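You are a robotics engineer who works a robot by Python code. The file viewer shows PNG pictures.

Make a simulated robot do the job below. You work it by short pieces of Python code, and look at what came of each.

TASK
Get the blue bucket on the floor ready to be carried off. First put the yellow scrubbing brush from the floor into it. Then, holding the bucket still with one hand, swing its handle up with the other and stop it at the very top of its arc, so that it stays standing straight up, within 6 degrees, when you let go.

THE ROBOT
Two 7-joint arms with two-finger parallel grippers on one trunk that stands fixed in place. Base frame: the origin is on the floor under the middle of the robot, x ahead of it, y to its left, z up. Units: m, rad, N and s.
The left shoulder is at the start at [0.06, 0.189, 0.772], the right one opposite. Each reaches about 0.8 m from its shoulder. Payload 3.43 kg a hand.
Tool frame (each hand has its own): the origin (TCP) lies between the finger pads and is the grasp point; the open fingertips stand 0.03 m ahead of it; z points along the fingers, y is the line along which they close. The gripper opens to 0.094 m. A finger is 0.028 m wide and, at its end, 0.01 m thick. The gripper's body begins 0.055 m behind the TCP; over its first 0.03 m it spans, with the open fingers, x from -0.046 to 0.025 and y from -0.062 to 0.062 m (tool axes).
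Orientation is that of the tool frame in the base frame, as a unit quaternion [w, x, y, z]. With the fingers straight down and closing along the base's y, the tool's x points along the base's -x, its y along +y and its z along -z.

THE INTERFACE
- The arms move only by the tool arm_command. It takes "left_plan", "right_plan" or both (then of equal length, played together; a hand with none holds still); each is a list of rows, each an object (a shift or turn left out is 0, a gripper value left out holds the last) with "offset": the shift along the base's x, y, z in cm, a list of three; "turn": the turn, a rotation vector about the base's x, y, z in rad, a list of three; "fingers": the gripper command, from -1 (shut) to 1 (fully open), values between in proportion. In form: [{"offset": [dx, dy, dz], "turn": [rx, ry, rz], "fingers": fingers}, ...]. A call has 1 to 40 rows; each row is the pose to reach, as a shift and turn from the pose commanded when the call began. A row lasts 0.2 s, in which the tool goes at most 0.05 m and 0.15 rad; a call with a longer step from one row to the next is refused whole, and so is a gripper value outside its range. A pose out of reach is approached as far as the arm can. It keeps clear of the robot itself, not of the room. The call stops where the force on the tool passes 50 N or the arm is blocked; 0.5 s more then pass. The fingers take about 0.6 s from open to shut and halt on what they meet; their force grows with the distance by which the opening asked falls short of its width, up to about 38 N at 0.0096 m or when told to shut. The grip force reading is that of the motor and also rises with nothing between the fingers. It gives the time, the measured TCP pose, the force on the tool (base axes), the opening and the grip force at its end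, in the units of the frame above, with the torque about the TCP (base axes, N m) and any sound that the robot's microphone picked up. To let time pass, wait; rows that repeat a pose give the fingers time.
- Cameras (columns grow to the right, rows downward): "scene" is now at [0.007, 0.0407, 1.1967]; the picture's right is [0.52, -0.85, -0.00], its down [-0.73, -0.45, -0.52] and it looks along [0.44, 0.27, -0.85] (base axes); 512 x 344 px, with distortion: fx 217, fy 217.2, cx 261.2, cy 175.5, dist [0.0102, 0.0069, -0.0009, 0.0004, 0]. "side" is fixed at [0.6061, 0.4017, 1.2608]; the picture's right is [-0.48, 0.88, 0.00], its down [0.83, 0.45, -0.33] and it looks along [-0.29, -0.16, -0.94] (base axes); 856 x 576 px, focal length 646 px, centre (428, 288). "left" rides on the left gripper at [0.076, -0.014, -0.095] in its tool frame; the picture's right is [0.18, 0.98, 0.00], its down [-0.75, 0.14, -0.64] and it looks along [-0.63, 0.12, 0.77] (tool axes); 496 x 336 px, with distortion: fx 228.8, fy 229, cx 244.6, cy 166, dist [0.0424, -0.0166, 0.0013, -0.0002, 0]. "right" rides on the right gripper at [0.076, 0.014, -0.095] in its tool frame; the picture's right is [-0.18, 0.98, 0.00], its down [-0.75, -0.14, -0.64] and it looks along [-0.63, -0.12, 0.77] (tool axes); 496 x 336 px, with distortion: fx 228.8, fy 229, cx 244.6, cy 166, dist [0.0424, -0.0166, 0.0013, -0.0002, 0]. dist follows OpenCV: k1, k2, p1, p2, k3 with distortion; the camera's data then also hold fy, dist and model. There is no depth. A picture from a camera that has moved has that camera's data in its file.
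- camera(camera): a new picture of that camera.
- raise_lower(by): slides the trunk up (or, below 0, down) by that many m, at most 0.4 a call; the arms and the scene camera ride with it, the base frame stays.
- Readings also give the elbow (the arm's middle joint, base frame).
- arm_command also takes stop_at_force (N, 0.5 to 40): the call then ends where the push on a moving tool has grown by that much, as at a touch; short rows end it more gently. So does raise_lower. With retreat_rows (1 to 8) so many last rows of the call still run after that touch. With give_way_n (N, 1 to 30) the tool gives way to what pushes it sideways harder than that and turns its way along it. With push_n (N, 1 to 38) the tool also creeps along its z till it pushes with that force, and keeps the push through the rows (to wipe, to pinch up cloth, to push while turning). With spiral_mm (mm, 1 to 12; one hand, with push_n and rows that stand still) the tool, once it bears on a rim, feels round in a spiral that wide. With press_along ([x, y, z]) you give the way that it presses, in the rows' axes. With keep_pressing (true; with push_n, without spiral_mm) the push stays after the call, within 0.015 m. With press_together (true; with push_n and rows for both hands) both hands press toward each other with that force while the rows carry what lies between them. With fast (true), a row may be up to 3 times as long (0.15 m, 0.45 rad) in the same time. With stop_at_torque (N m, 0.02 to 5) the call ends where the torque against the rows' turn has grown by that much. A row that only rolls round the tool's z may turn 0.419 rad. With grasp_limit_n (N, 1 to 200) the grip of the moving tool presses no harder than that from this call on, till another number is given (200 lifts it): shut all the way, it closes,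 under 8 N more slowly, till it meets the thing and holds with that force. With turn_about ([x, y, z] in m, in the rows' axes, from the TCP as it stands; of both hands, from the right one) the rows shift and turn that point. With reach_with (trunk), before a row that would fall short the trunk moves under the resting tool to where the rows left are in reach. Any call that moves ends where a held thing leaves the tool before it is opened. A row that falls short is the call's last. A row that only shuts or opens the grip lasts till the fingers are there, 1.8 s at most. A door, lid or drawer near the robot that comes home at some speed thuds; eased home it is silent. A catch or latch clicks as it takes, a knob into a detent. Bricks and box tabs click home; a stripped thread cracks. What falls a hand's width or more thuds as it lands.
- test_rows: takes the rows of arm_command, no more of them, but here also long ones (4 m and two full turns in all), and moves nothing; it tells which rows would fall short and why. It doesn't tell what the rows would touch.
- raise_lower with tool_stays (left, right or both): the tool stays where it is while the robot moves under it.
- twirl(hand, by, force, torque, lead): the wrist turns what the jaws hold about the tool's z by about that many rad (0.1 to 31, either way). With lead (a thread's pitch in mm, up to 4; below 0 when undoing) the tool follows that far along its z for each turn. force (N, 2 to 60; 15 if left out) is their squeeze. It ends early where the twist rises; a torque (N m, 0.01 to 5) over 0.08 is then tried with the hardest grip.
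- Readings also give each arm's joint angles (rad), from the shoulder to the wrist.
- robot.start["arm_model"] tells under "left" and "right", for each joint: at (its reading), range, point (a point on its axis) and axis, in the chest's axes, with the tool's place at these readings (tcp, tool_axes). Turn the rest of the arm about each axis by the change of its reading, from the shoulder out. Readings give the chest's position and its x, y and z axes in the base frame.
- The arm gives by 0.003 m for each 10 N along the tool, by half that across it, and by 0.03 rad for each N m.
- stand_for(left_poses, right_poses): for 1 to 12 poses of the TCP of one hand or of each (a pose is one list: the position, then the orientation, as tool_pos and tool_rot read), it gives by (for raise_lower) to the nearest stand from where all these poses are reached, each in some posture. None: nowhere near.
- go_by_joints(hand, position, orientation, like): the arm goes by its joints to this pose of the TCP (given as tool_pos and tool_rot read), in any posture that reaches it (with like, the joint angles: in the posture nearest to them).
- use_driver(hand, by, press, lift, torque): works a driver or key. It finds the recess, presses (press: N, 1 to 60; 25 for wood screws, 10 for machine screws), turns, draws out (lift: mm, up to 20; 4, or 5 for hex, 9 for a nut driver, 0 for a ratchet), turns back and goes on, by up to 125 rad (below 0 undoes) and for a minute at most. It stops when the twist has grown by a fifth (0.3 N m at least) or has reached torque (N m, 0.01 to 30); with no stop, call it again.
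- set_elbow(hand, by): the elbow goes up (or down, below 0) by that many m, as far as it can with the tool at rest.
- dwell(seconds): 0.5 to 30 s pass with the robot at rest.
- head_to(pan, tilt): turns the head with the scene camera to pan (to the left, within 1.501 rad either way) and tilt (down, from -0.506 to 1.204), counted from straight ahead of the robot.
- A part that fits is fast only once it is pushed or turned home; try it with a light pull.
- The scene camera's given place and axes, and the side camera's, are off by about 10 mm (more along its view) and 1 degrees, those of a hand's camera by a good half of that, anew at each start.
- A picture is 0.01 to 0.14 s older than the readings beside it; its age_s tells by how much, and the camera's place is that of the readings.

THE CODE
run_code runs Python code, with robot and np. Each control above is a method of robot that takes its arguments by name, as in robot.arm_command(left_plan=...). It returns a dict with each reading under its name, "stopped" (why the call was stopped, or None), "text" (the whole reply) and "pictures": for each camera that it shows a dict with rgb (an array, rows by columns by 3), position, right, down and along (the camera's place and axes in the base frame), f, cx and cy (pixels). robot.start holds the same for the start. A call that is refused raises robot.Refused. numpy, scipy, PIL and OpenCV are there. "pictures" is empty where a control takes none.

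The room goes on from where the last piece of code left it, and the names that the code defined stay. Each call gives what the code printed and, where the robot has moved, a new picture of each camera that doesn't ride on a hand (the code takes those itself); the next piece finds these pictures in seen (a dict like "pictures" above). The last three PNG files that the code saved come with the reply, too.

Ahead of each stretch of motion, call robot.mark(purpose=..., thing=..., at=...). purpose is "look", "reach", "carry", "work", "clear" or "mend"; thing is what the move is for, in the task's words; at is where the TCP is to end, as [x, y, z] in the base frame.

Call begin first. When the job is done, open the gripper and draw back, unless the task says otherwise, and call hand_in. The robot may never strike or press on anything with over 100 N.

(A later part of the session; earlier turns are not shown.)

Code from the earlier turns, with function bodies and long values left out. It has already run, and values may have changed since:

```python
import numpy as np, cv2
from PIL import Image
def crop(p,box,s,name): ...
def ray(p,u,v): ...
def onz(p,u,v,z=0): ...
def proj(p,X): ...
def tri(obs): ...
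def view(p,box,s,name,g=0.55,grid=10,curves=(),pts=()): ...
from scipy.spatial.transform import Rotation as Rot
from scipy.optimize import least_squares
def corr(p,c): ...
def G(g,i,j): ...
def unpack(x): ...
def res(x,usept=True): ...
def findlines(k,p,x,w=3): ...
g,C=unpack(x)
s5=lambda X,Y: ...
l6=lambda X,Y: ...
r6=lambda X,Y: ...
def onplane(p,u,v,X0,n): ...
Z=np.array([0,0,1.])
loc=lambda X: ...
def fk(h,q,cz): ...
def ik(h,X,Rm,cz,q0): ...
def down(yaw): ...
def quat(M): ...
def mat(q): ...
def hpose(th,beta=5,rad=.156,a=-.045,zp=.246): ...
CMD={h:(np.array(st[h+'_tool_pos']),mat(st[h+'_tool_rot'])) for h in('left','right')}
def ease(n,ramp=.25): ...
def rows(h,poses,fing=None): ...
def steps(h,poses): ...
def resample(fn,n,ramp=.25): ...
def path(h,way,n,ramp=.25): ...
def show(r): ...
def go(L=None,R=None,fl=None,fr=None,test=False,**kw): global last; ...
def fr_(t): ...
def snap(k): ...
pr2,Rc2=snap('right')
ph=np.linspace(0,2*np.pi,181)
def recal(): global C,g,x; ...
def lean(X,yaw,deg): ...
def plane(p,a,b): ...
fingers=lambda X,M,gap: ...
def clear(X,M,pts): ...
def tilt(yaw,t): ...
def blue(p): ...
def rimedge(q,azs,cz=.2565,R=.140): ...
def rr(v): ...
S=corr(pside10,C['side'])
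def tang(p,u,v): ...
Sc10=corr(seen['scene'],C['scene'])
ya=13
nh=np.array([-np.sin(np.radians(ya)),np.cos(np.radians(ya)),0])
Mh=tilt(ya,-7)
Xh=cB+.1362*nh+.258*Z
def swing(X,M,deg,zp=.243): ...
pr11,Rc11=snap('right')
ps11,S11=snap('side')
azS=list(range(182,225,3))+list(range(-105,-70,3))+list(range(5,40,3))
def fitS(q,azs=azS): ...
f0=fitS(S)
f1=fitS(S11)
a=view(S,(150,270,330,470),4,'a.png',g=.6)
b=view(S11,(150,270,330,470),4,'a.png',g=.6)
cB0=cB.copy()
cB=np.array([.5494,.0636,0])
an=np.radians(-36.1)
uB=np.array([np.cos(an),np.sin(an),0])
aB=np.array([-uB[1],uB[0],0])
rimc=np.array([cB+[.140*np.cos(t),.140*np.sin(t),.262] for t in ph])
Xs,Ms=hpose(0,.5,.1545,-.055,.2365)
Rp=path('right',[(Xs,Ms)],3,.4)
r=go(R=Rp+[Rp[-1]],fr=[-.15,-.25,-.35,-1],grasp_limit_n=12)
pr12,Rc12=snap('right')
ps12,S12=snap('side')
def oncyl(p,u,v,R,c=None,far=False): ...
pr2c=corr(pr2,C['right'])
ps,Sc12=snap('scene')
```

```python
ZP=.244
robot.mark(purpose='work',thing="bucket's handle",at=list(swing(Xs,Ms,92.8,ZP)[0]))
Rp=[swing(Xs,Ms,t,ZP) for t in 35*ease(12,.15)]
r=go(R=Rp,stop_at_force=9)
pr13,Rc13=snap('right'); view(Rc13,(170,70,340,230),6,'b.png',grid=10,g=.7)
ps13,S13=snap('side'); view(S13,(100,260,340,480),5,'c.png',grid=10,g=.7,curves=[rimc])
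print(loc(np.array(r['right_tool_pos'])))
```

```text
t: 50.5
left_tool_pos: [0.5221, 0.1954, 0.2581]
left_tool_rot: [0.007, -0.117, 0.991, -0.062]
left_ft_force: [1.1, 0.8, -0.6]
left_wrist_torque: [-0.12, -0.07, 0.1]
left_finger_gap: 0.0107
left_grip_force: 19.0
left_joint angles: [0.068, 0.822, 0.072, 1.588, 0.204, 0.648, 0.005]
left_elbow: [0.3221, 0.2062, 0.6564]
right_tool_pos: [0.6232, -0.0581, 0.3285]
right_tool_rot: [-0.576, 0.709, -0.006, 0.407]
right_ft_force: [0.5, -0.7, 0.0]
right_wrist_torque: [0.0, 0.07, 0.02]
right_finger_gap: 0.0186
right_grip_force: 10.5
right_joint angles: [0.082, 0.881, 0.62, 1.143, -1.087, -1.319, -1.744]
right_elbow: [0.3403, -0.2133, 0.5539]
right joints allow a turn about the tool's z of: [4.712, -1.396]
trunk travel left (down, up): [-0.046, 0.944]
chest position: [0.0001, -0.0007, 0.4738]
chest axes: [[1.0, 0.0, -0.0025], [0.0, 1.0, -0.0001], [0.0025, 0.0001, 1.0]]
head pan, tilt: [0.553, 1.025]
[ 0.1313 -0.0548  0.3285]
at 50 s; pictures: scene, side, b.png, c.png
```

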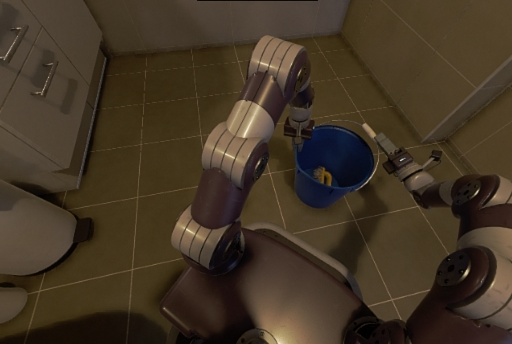

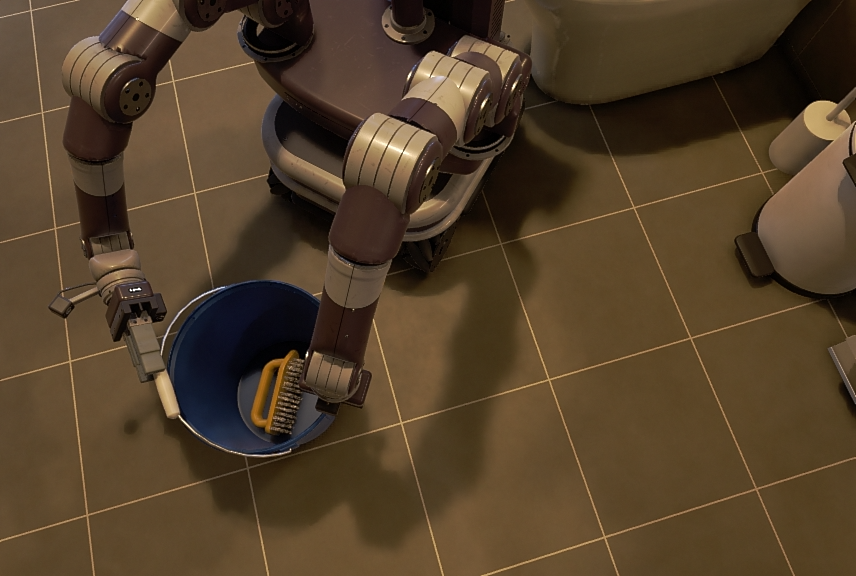

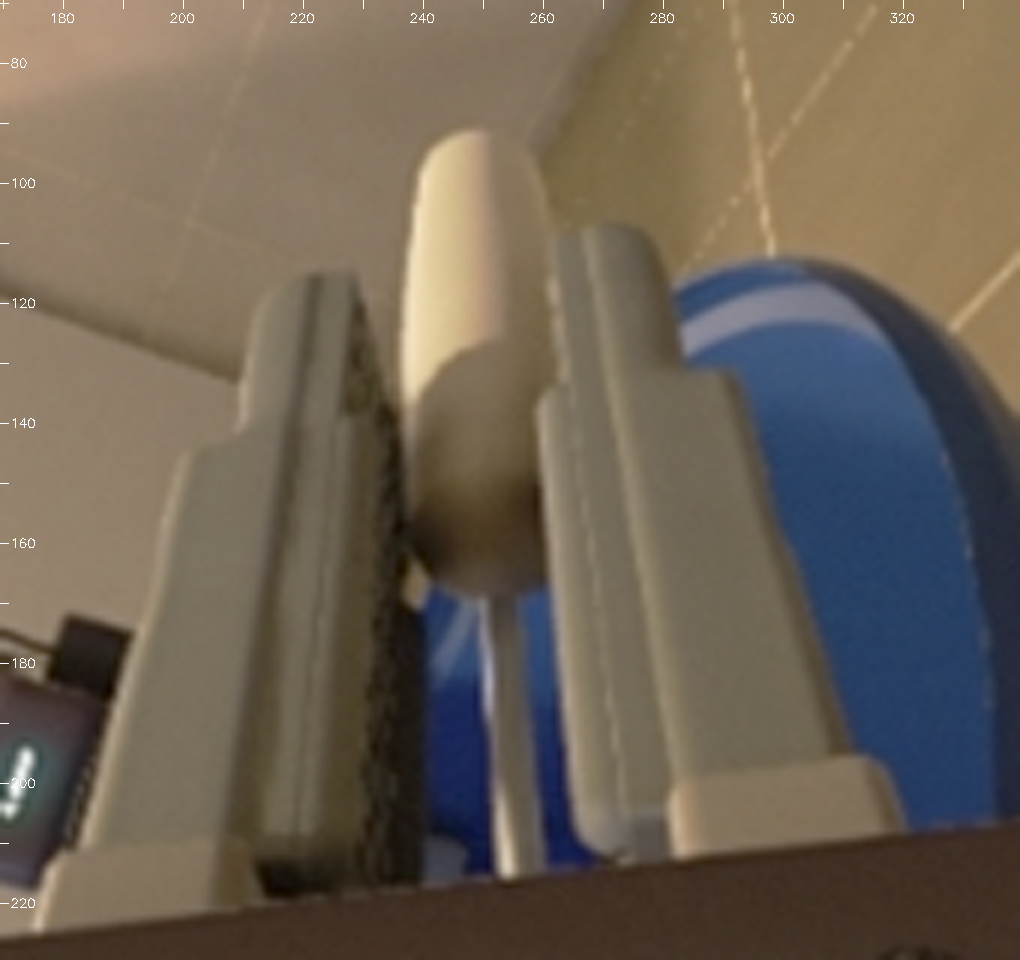

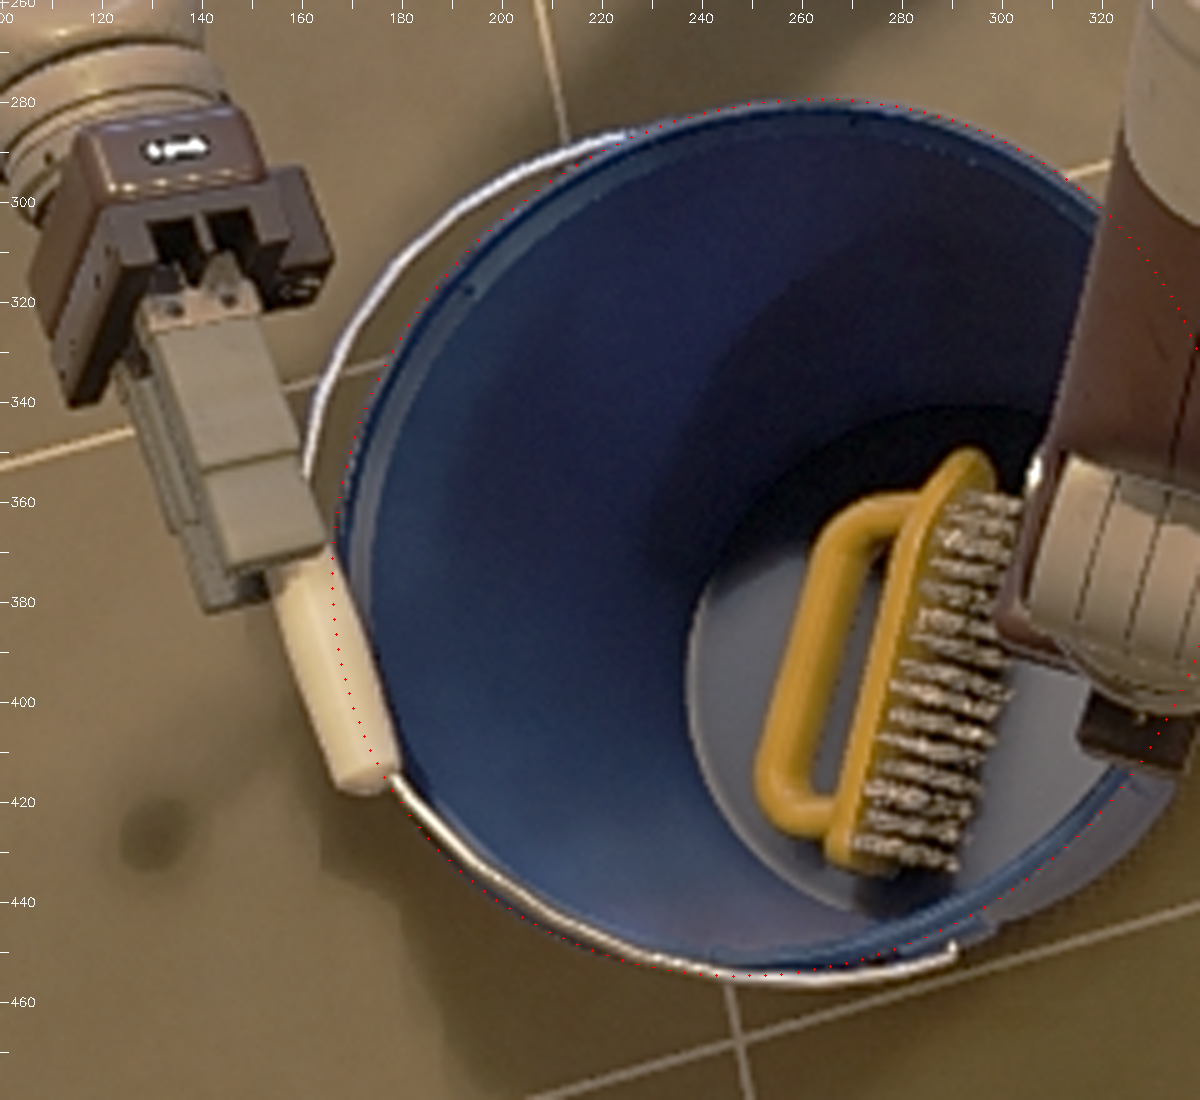

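```python
Rp=[swing(Xs,Ms,t,ZP) for t in 35+(92.9-35)*ease(17,.35)]
t=robot.test_rows(right_plan=rows('right',Rp))['text']; print(t)
if t.startswith('every row'): r=go(R=Rp)
def bail(deg,c=None):
    c=cB if c is None else c
    rv=np.cos(np.radians(deg))*uB+np.sin(np.radians(deg))*Z
    return np.array([c+ZP*Z+.145*(np.cos(t)*aB+np.sin(t)*rv) for t in np.linspace(0,np.pi,40)])
pr14,Rc14=snap('right'); 
ps14,S14=snap('side'); view(S14,(130,260,370,480),5,'c.png',grid=10,g=.7,curves=[rimc,bail(90),bail(84),bail(96)])
pc14,Sc14=snap('scene'); view(Sc14,(285,100,405,210),9,'a.png',grid=10,g=.6,curves=[rimc,bail(90)])
pl14,Lc14=snap('left'); 
Image.fromarray(np.vstack([view(Rc14,(0,0,496,336),2,'b.png',grid=20,curves=[bail(90)]),view(Lc14,(0,0,496,336),2,'b.png',grid=20,curves=[bail(90)])])).save('b.png')
print(loc(np.array(r['right_tool_pos'])),fitS(S14))
```

```text
every row is in reach
t: 54.4
left_tool_pos: [0.5219, 0.1953, 0.2582]
left_tool_rot: [0.006, -0.116, 0.991, -0.063]
left_ft_force: [-0.3, 0.0, 0.5]
left_wrist_torque: [-0.13, -0.01, 0.0]
left_finger_gap: 0.0107
left_grip_force: 19.1
left_joint angles: [0.068, 0.824, 0.072, 1.587, 0.204, 0.651, 0.002]
left_elbow: [0.3221, 0.2062, 0.6564]
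right_tool_pos: [0.5162, 0.0188, 0.4009]
right_tool_rot: [-0.304, 0.627, 0.336, 0.634]
right_ft_force: [1.5, 0.6, 0.4]
right_wrist_torque: [0.02, -0.1, -0.05]
right_finger_gap: 0.0185
right_grip_force: 10.1
right_joint angles: [-0.124, 0.286, 0.962, 1.525, -0.853, -1.311, -2.913]
right_elbow: [0.2633, -0.1634, 0.6451]
right joints allow a turn about the tool's z of: [5.934, -0.175]
trunk travel left (down, up): [-0.046, 0.944]
chest position: [-0.0002, -0.0006, 0.4738]
chest axes: [[1.0, 0.0, -0.002], [0.0, 1.0, -0.0003], [0.002, 0.0003, 1.0]]
head pan, tilt: [0.553, 1.025]
[-0.0004 -0.0558  0.4009] (array([0.5481, 0.0637]), 37, np.float64(0.00036074223440404896))
at 54 s; pictures: scene, side, c.png, a.png, b.png
```

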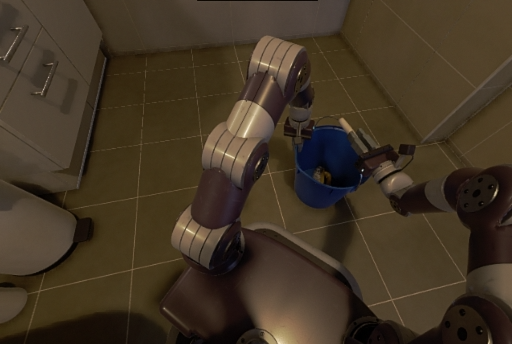

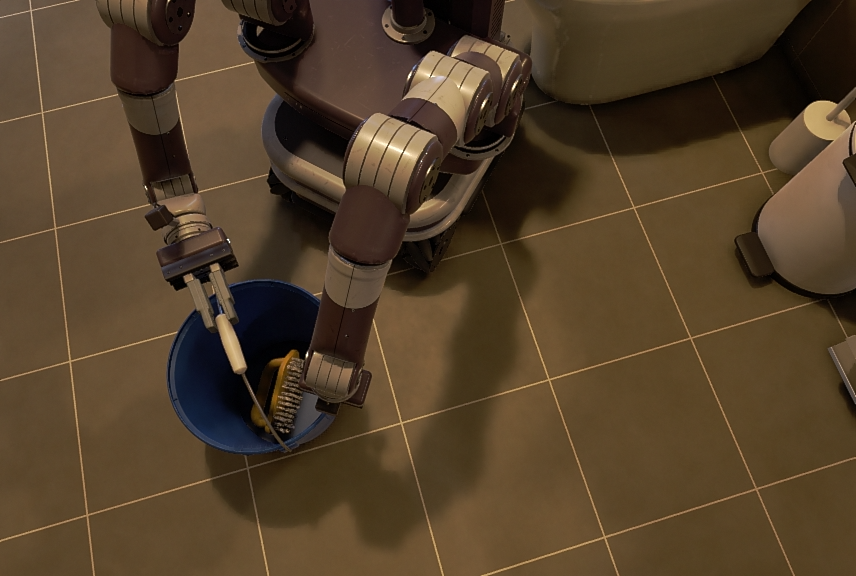

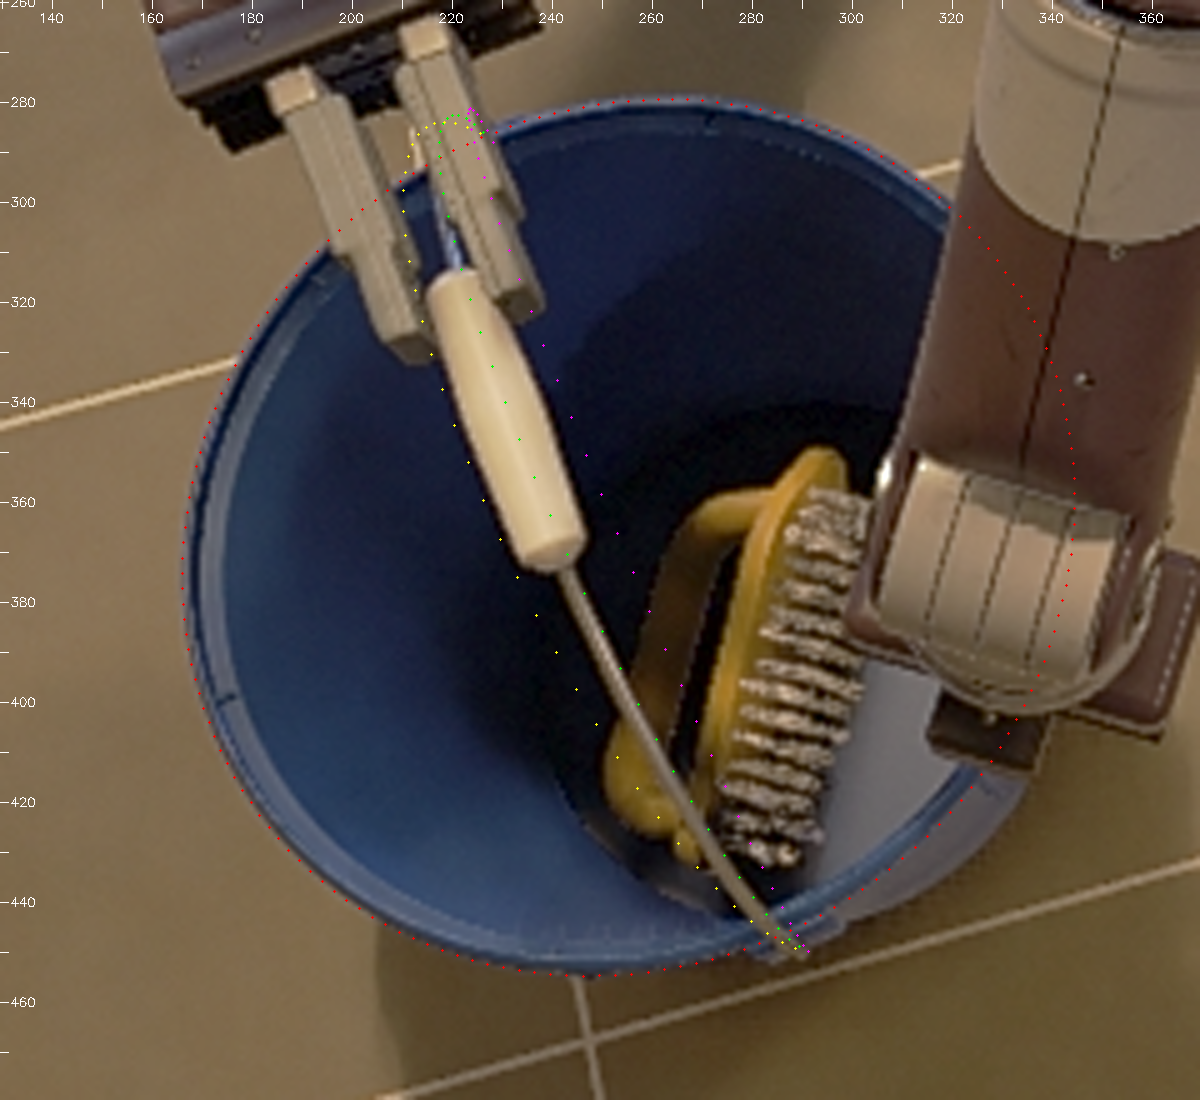

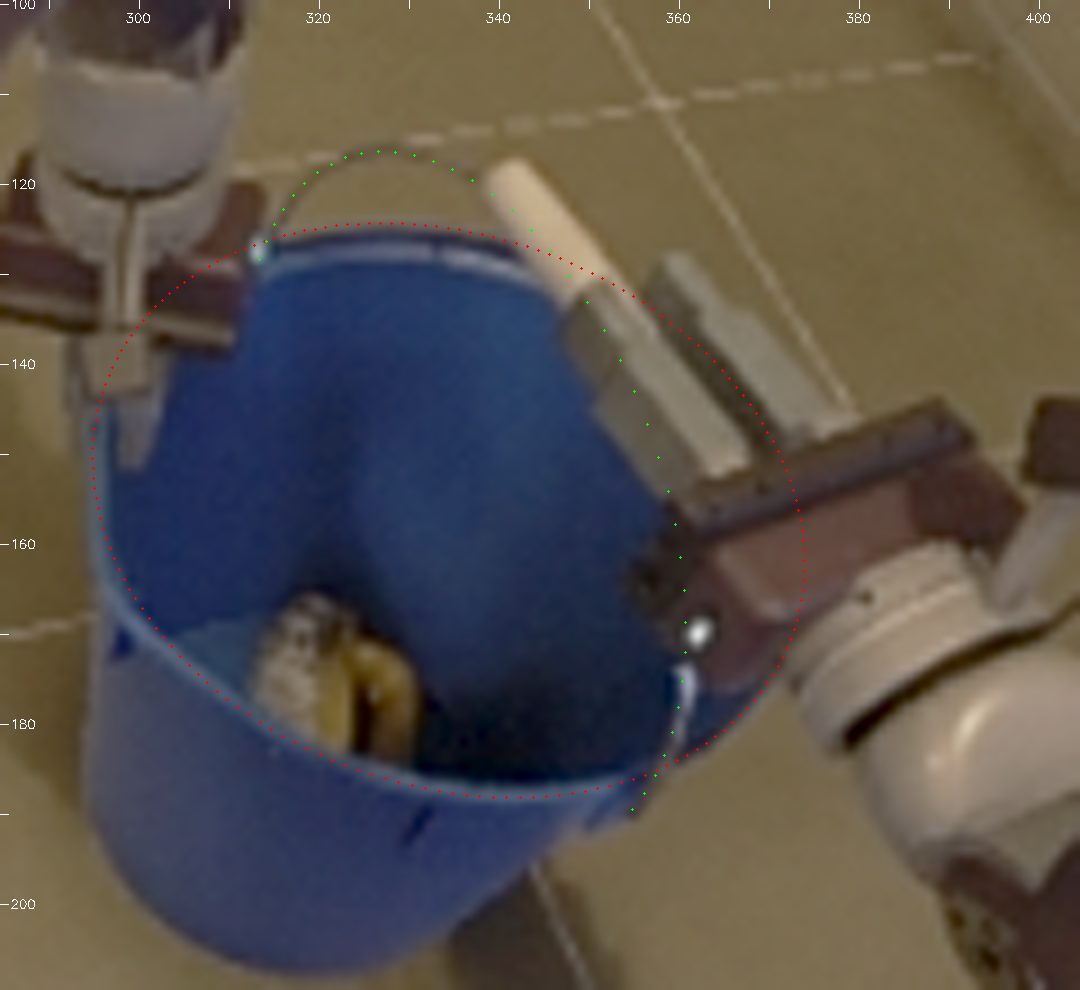

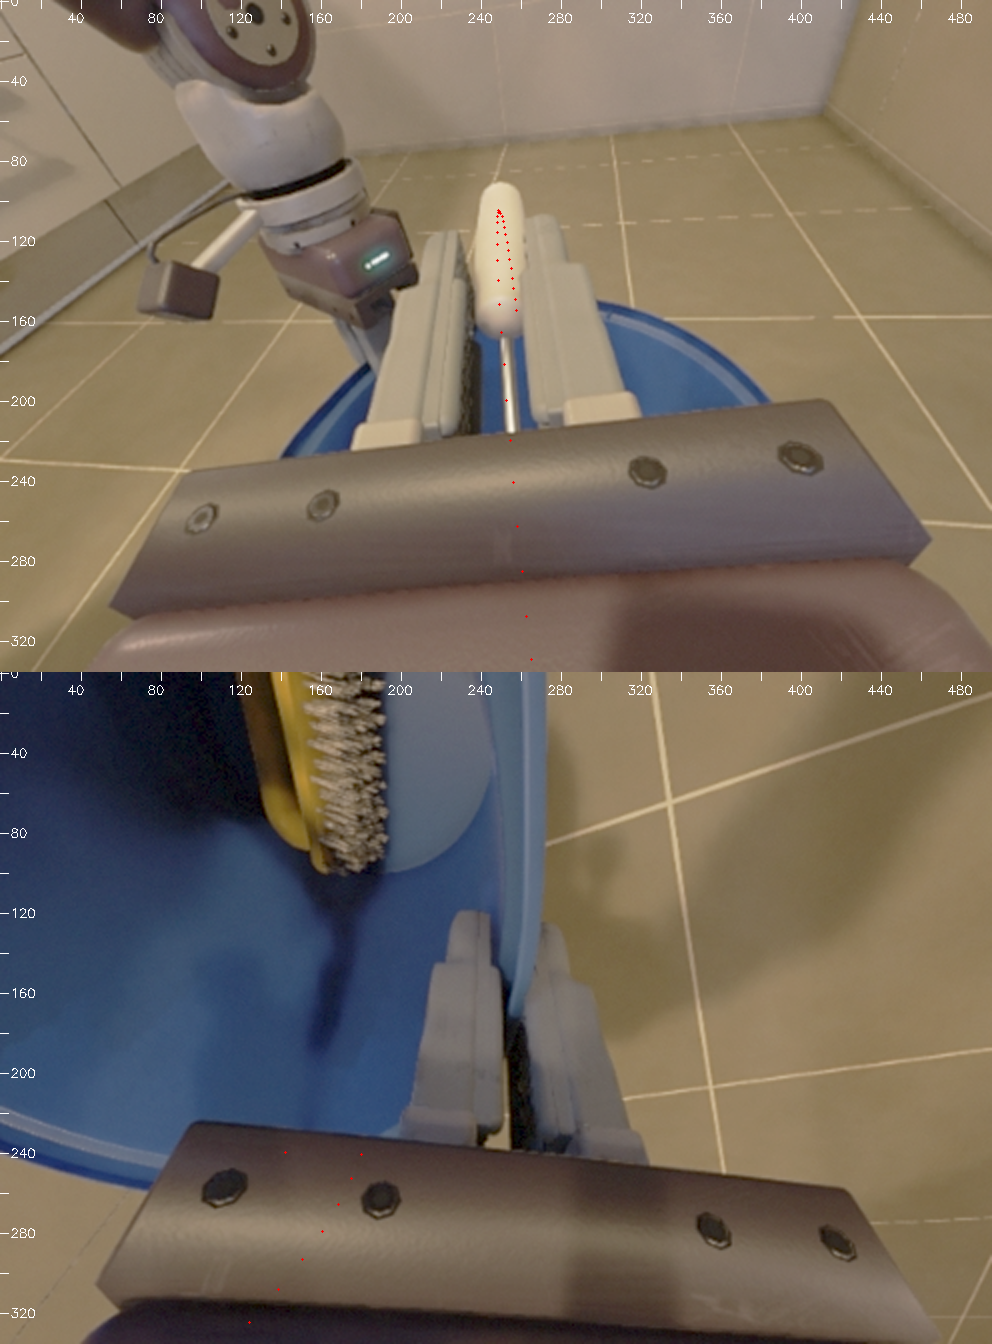

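```python
Xe,Me=CMD['right']
robot.mark(purpose='clear',thing="bucket's handle",at=list(Xe-.11*aB+.04*Z+.02*uB))
r=go(R=[(Xe,Me)]*2,fr=[-.5,.25])
ps15,S15=snap('side'); view(S15,(130,260,370,480),5,'c.png',grid=10,g=.7,curves=[rimc,bail(90),bail(84),bail(96)])
pr15,Rc15=snap('right'); view(Rc15,(0,0,496,336),2,'b.png',grid=20,curves=[bail(90)])
```

```text
t: 55.1
left_tool_pos: [0.5219, 0.1953, 0.2582]
left_tool_rot: [0.006, -0.116, 0.991, -0.061]
left_ft_force: [-0.3, -1.2, -0.2]
left_mean force: [-0.21, -0.49, -0.09]
left_wrist_torque: [-0.16, -0.1, -0.04]
left_finger_gap: 0.0107
left_grip_force: 18.8
left_joint angles: [0.068, 0.824, 0.072, 1.587, 0.204, 0.651, 0.002]
left_elbow: [0.3221, 0.2062, 0.6564]
right_tool_pos: [0.5163, 0.0189, 0.4013]
right_tool_rot: [-0.305, 0.627, 0.336, 0.633]
right_ft_force: [0.6, 0.8, 0.2]
right_mean force: [-0.27, 0.1, 0.09]
right_wrist_torque: [0.03, 0.01, 0.04]
right_finger_gap: 0.0581
right_grip_force: 0.1
right_joint angles: [-0.124, 0.288, 0.96, 1.524, -0.853, -1.307, -2.911]
right_elbow: [0.2633, -0.1634, 0.6451]
right joints allow a turn about the tool's z of: [5.934, -0.175]
trunk travel left (down, up): [-0.046, 0.944]
chest position: [-0.0001, -0.0005, 0.4738]
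chest axes: [[1.0, 0.0, -0.002], [0.0, 1.0, -0.0003], [0.002, 0.0003, 1.0]]
head pan, tilt: [0.553, 1.025]
at 55 s; pictures: scene, side, c.png, b.png
```

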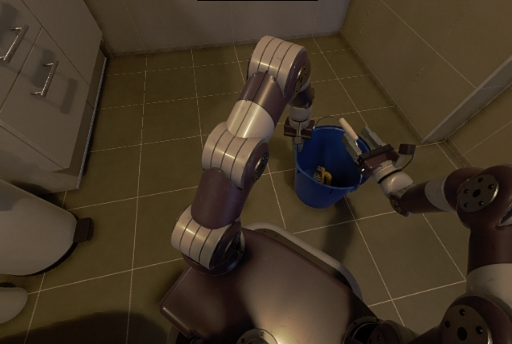

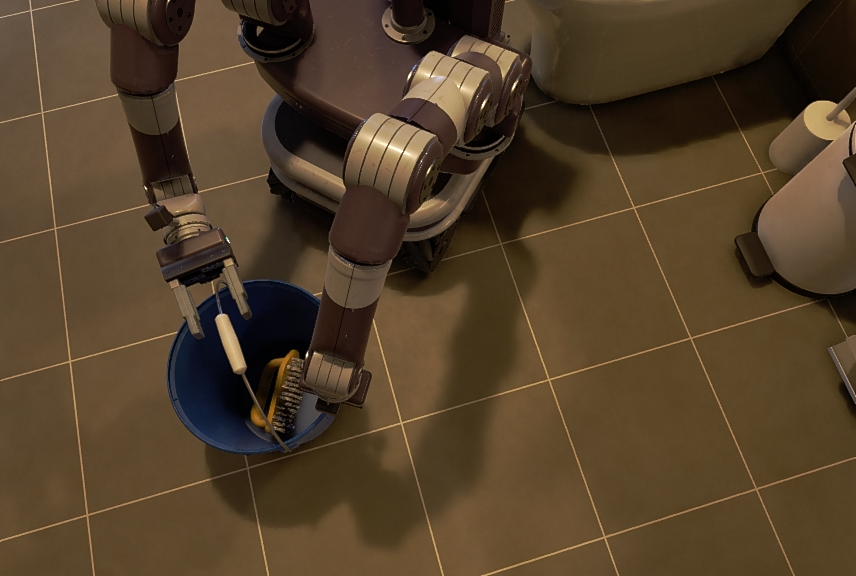

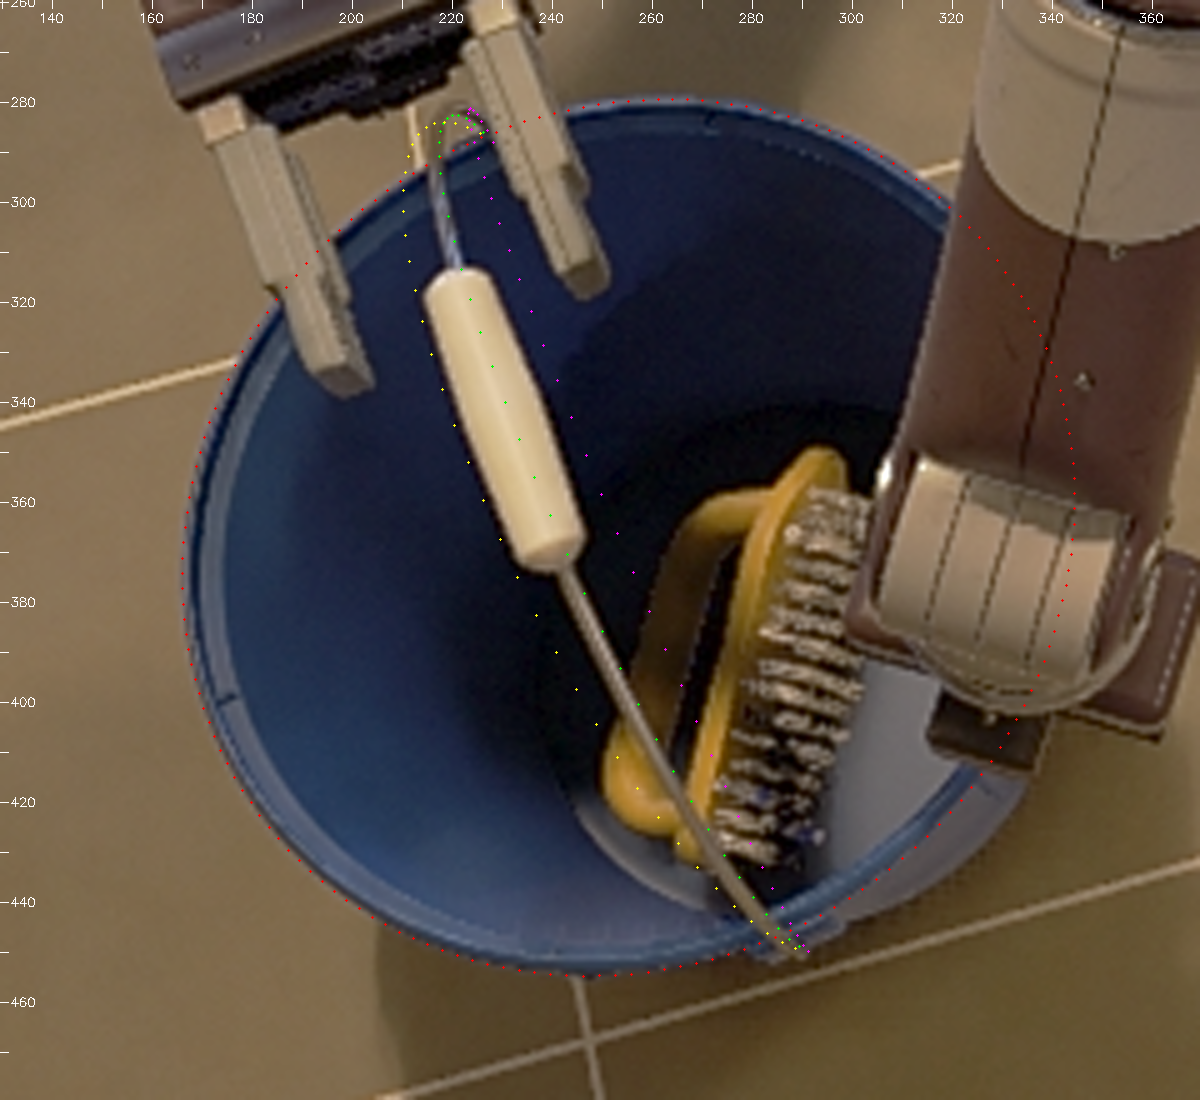

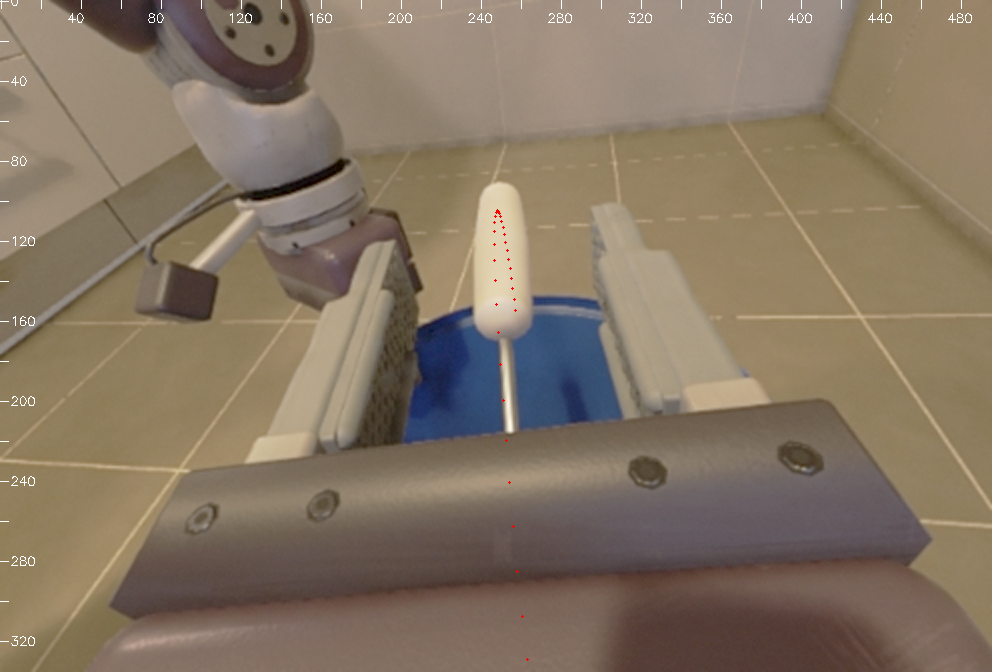

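```python
Xre=Xe-.13*aB+.05*Z+.07*uB
Mre=Rot.from_rotvec([0,0,-.15]).as_matrix()@Rot.from_rotvec(aB*.25).as_matrix()@Me
Rp=path('right',[(Xe-.05*aB+.025*Z+.003*uB,Me),(Xre,Mre)],10,.35)
t=robot.test_rows(right_plan=rows('right',Rp))['text']; print(t)
Xle=Xh+.10*Z+.11*nh-.02*uB
Lp=path('left',[(Xh-.055*Mh[:,2],Mh),(Xle,tilt(ya,-3))],11,.35)
t2=robot.test_rows(left_plan=rows('left',Lp))['text']; print(t2)
if t.startswith('every row') and t2.startswith('every row'):
    robot.mark(purpose='clear',thing="bucket's handle",at=list(Xre))
    r=go(R=Rp,fr=np.linspace(.3,1,10))
    if r['stopped'] is None:
        robot.mark(purpose='clear',thing='blue bucket',at=list(Xle))
        r=go([(Xh,Mh)]*2+Lp,fl=[-.6,0]+[.05,.1,.15,.2,.3,.5,.7,.9,1,1,1])
ps16,S16=snap('side'); f=fitS(S16); print(f); cN=np.r_[f[0],0]
view(S16,(130,260,370,480),5,'c.png',grid=10,g=.7,curves=[rimc,bail(90,cN),bail(84,cN),bail(96,cN)])
pr16,Rc16=snap('right'); pl16,Lc16=snap('left')
Image.fromarray(np.vstack([view(Rc16,(0,0,496,336),2,'b.png',grid=20,curves=[bail(90,cN)]),view(Lc16,(0,0,496,336),2,'b.png',grid=20)])).save('b.png')
```

```text
every row is in reach
every row is in reach
t: 58.0
left_tool_pos: [0.5219, 0.1953, 0.2582]
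left_tool_rot: [0.006, -0.116, 0.991, -0.061]
left_ft_force: [-0.2, -0.1, -0.6]
left_wrist_torque: [-0.14, -0.06, -0.02]
left_finger_gap: 0.0107
left_grip_force: 19.2
left_joint angles: [0.068, 0.815, 0.087, 1.576, 0.204, 0.653, 0.002]
left_elbow: [0.3194, 0.2087, 0.6548]
right_tool_pos: [0.4961, -0.1271, 0.4504]
right_tool_rot: [-0.337, 0.679, 0.209, 0.618]
right_ft_force: [0.7, -0.5, 0.0]
right_wrist_torque: [0.01, 0.0, 0.01]
right_finger_gap: 0.0943
right_grip_force: 0.1
right_joint angles: [0.286, 0.113, 0.878, 1.761, -1.117, -1.384, -2.592]
right_elbow: [0.2226, -0.238, 0.6925]
right joints allow a turn about the tool's z of: [5.76, -0.524]
trunk travel left (down, up): [-0.046, 0.944]
chest position: [-0.0002, -0.0007, 0.474]
chest axes: [[1.0, 0.0, -0.0019], [0.0, 1.0, 0.0], [0.0019, 0.0, 1.0]]
head pan, tilt: [0.553, 1.025]
t: 61.4
left_tool_pos: [0.4799, 0.3134, 0.3571]
left_tool_rot: [0.004, -0.115, 0.993, -0.029]
left_ft_force: [0.1, 0.7, -0.2]
left_wrist_torque: [0.02, 0.02, -0.01]
left_finger_gap: 0.0933
left_grip_force: 0.0
left_joint angles: [0.316, 0.592, 0.038, 1.651, 0.075, 0.862, -0.134]
left_elbow: [0.2616, 0.2538, 0.7112]
right_tool_pos: [0.496, -0.1269, 0.4504]
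right_tool_rot: [-0.337, 0.68, 0.208, 0.618]
right_ft_force: [-0.2, -0.1, 0.0]
right_wrist_torque: [0.0, 0.04, 0.0]
right_finger_gap: 0.0943
right_grip_force: 0.1
right_joint angles: [0.286, 0.113, 0.878, 1.761, -1.119, -1.384, -2.592]
right_elbow: [0.2226, -0.238, 0.6925]
left joints allow a turn about the tool's z of: [2.793, -3.142]
trunk travel left (down, up): [-0.046, 0.944]
chest position: [-0.0003, -0.0006, 0.474]
chest axes: [[1.0, 0.0, -0.0016], [0.0, 1.0, -0.0003], [0.0016, 0.0003, 1.0]]
head pan, tilt: [0.553, 1.025]
(array([0.5485, 0.0634]), 39, np.float64(0.00016597163308867957))
at 61 s; pictures: scene, side, c.png, b.png
```

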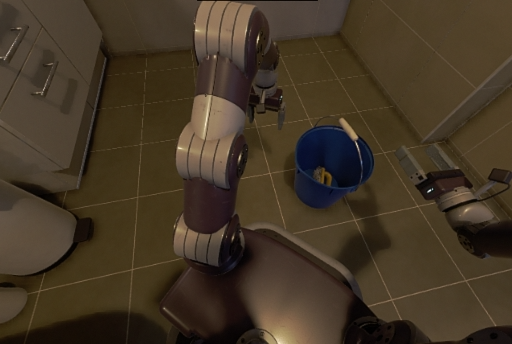

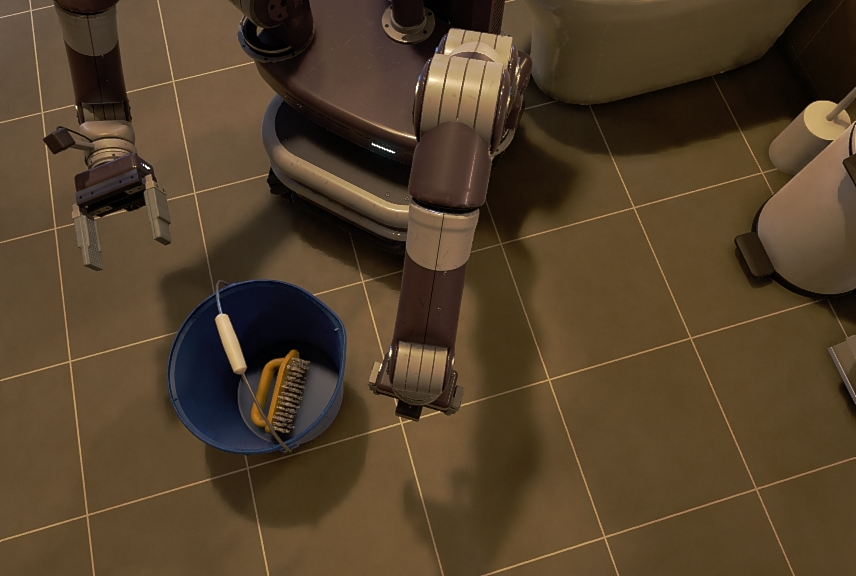

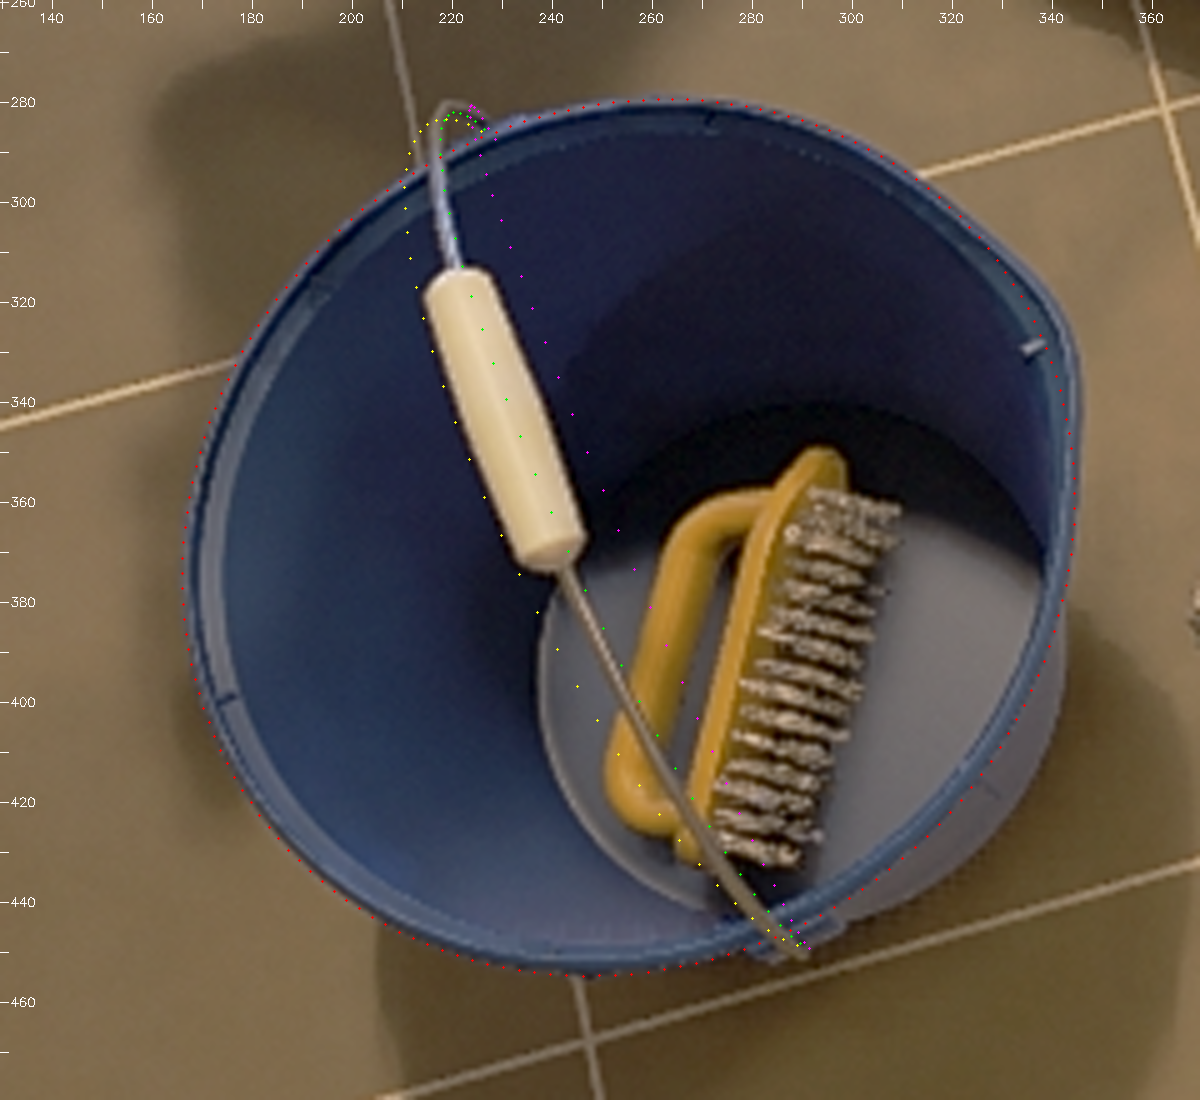

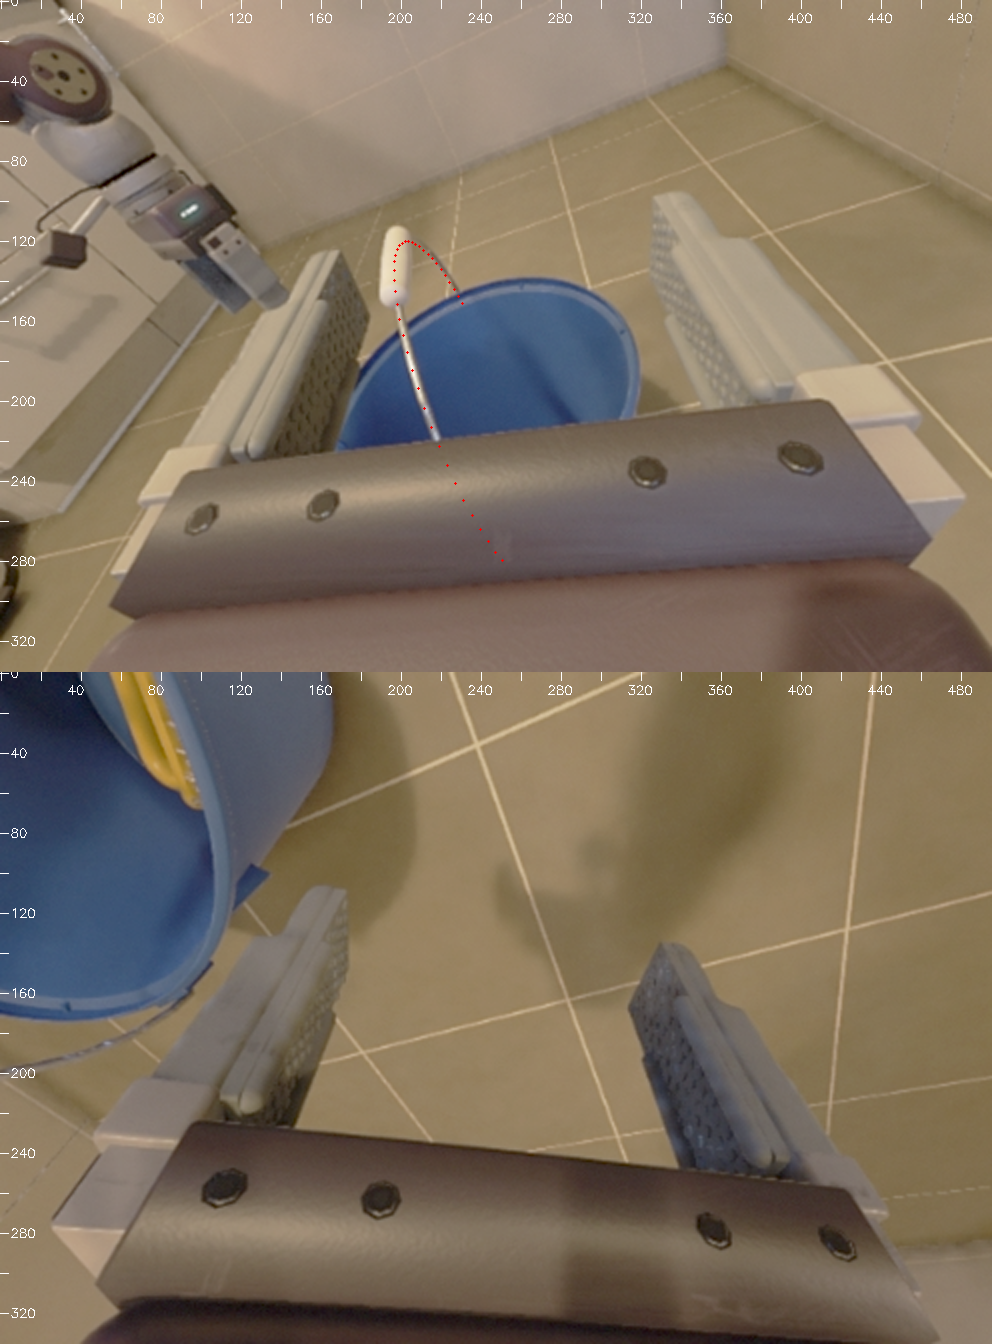

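Request:
hand_in()

```text
Handed in.
```

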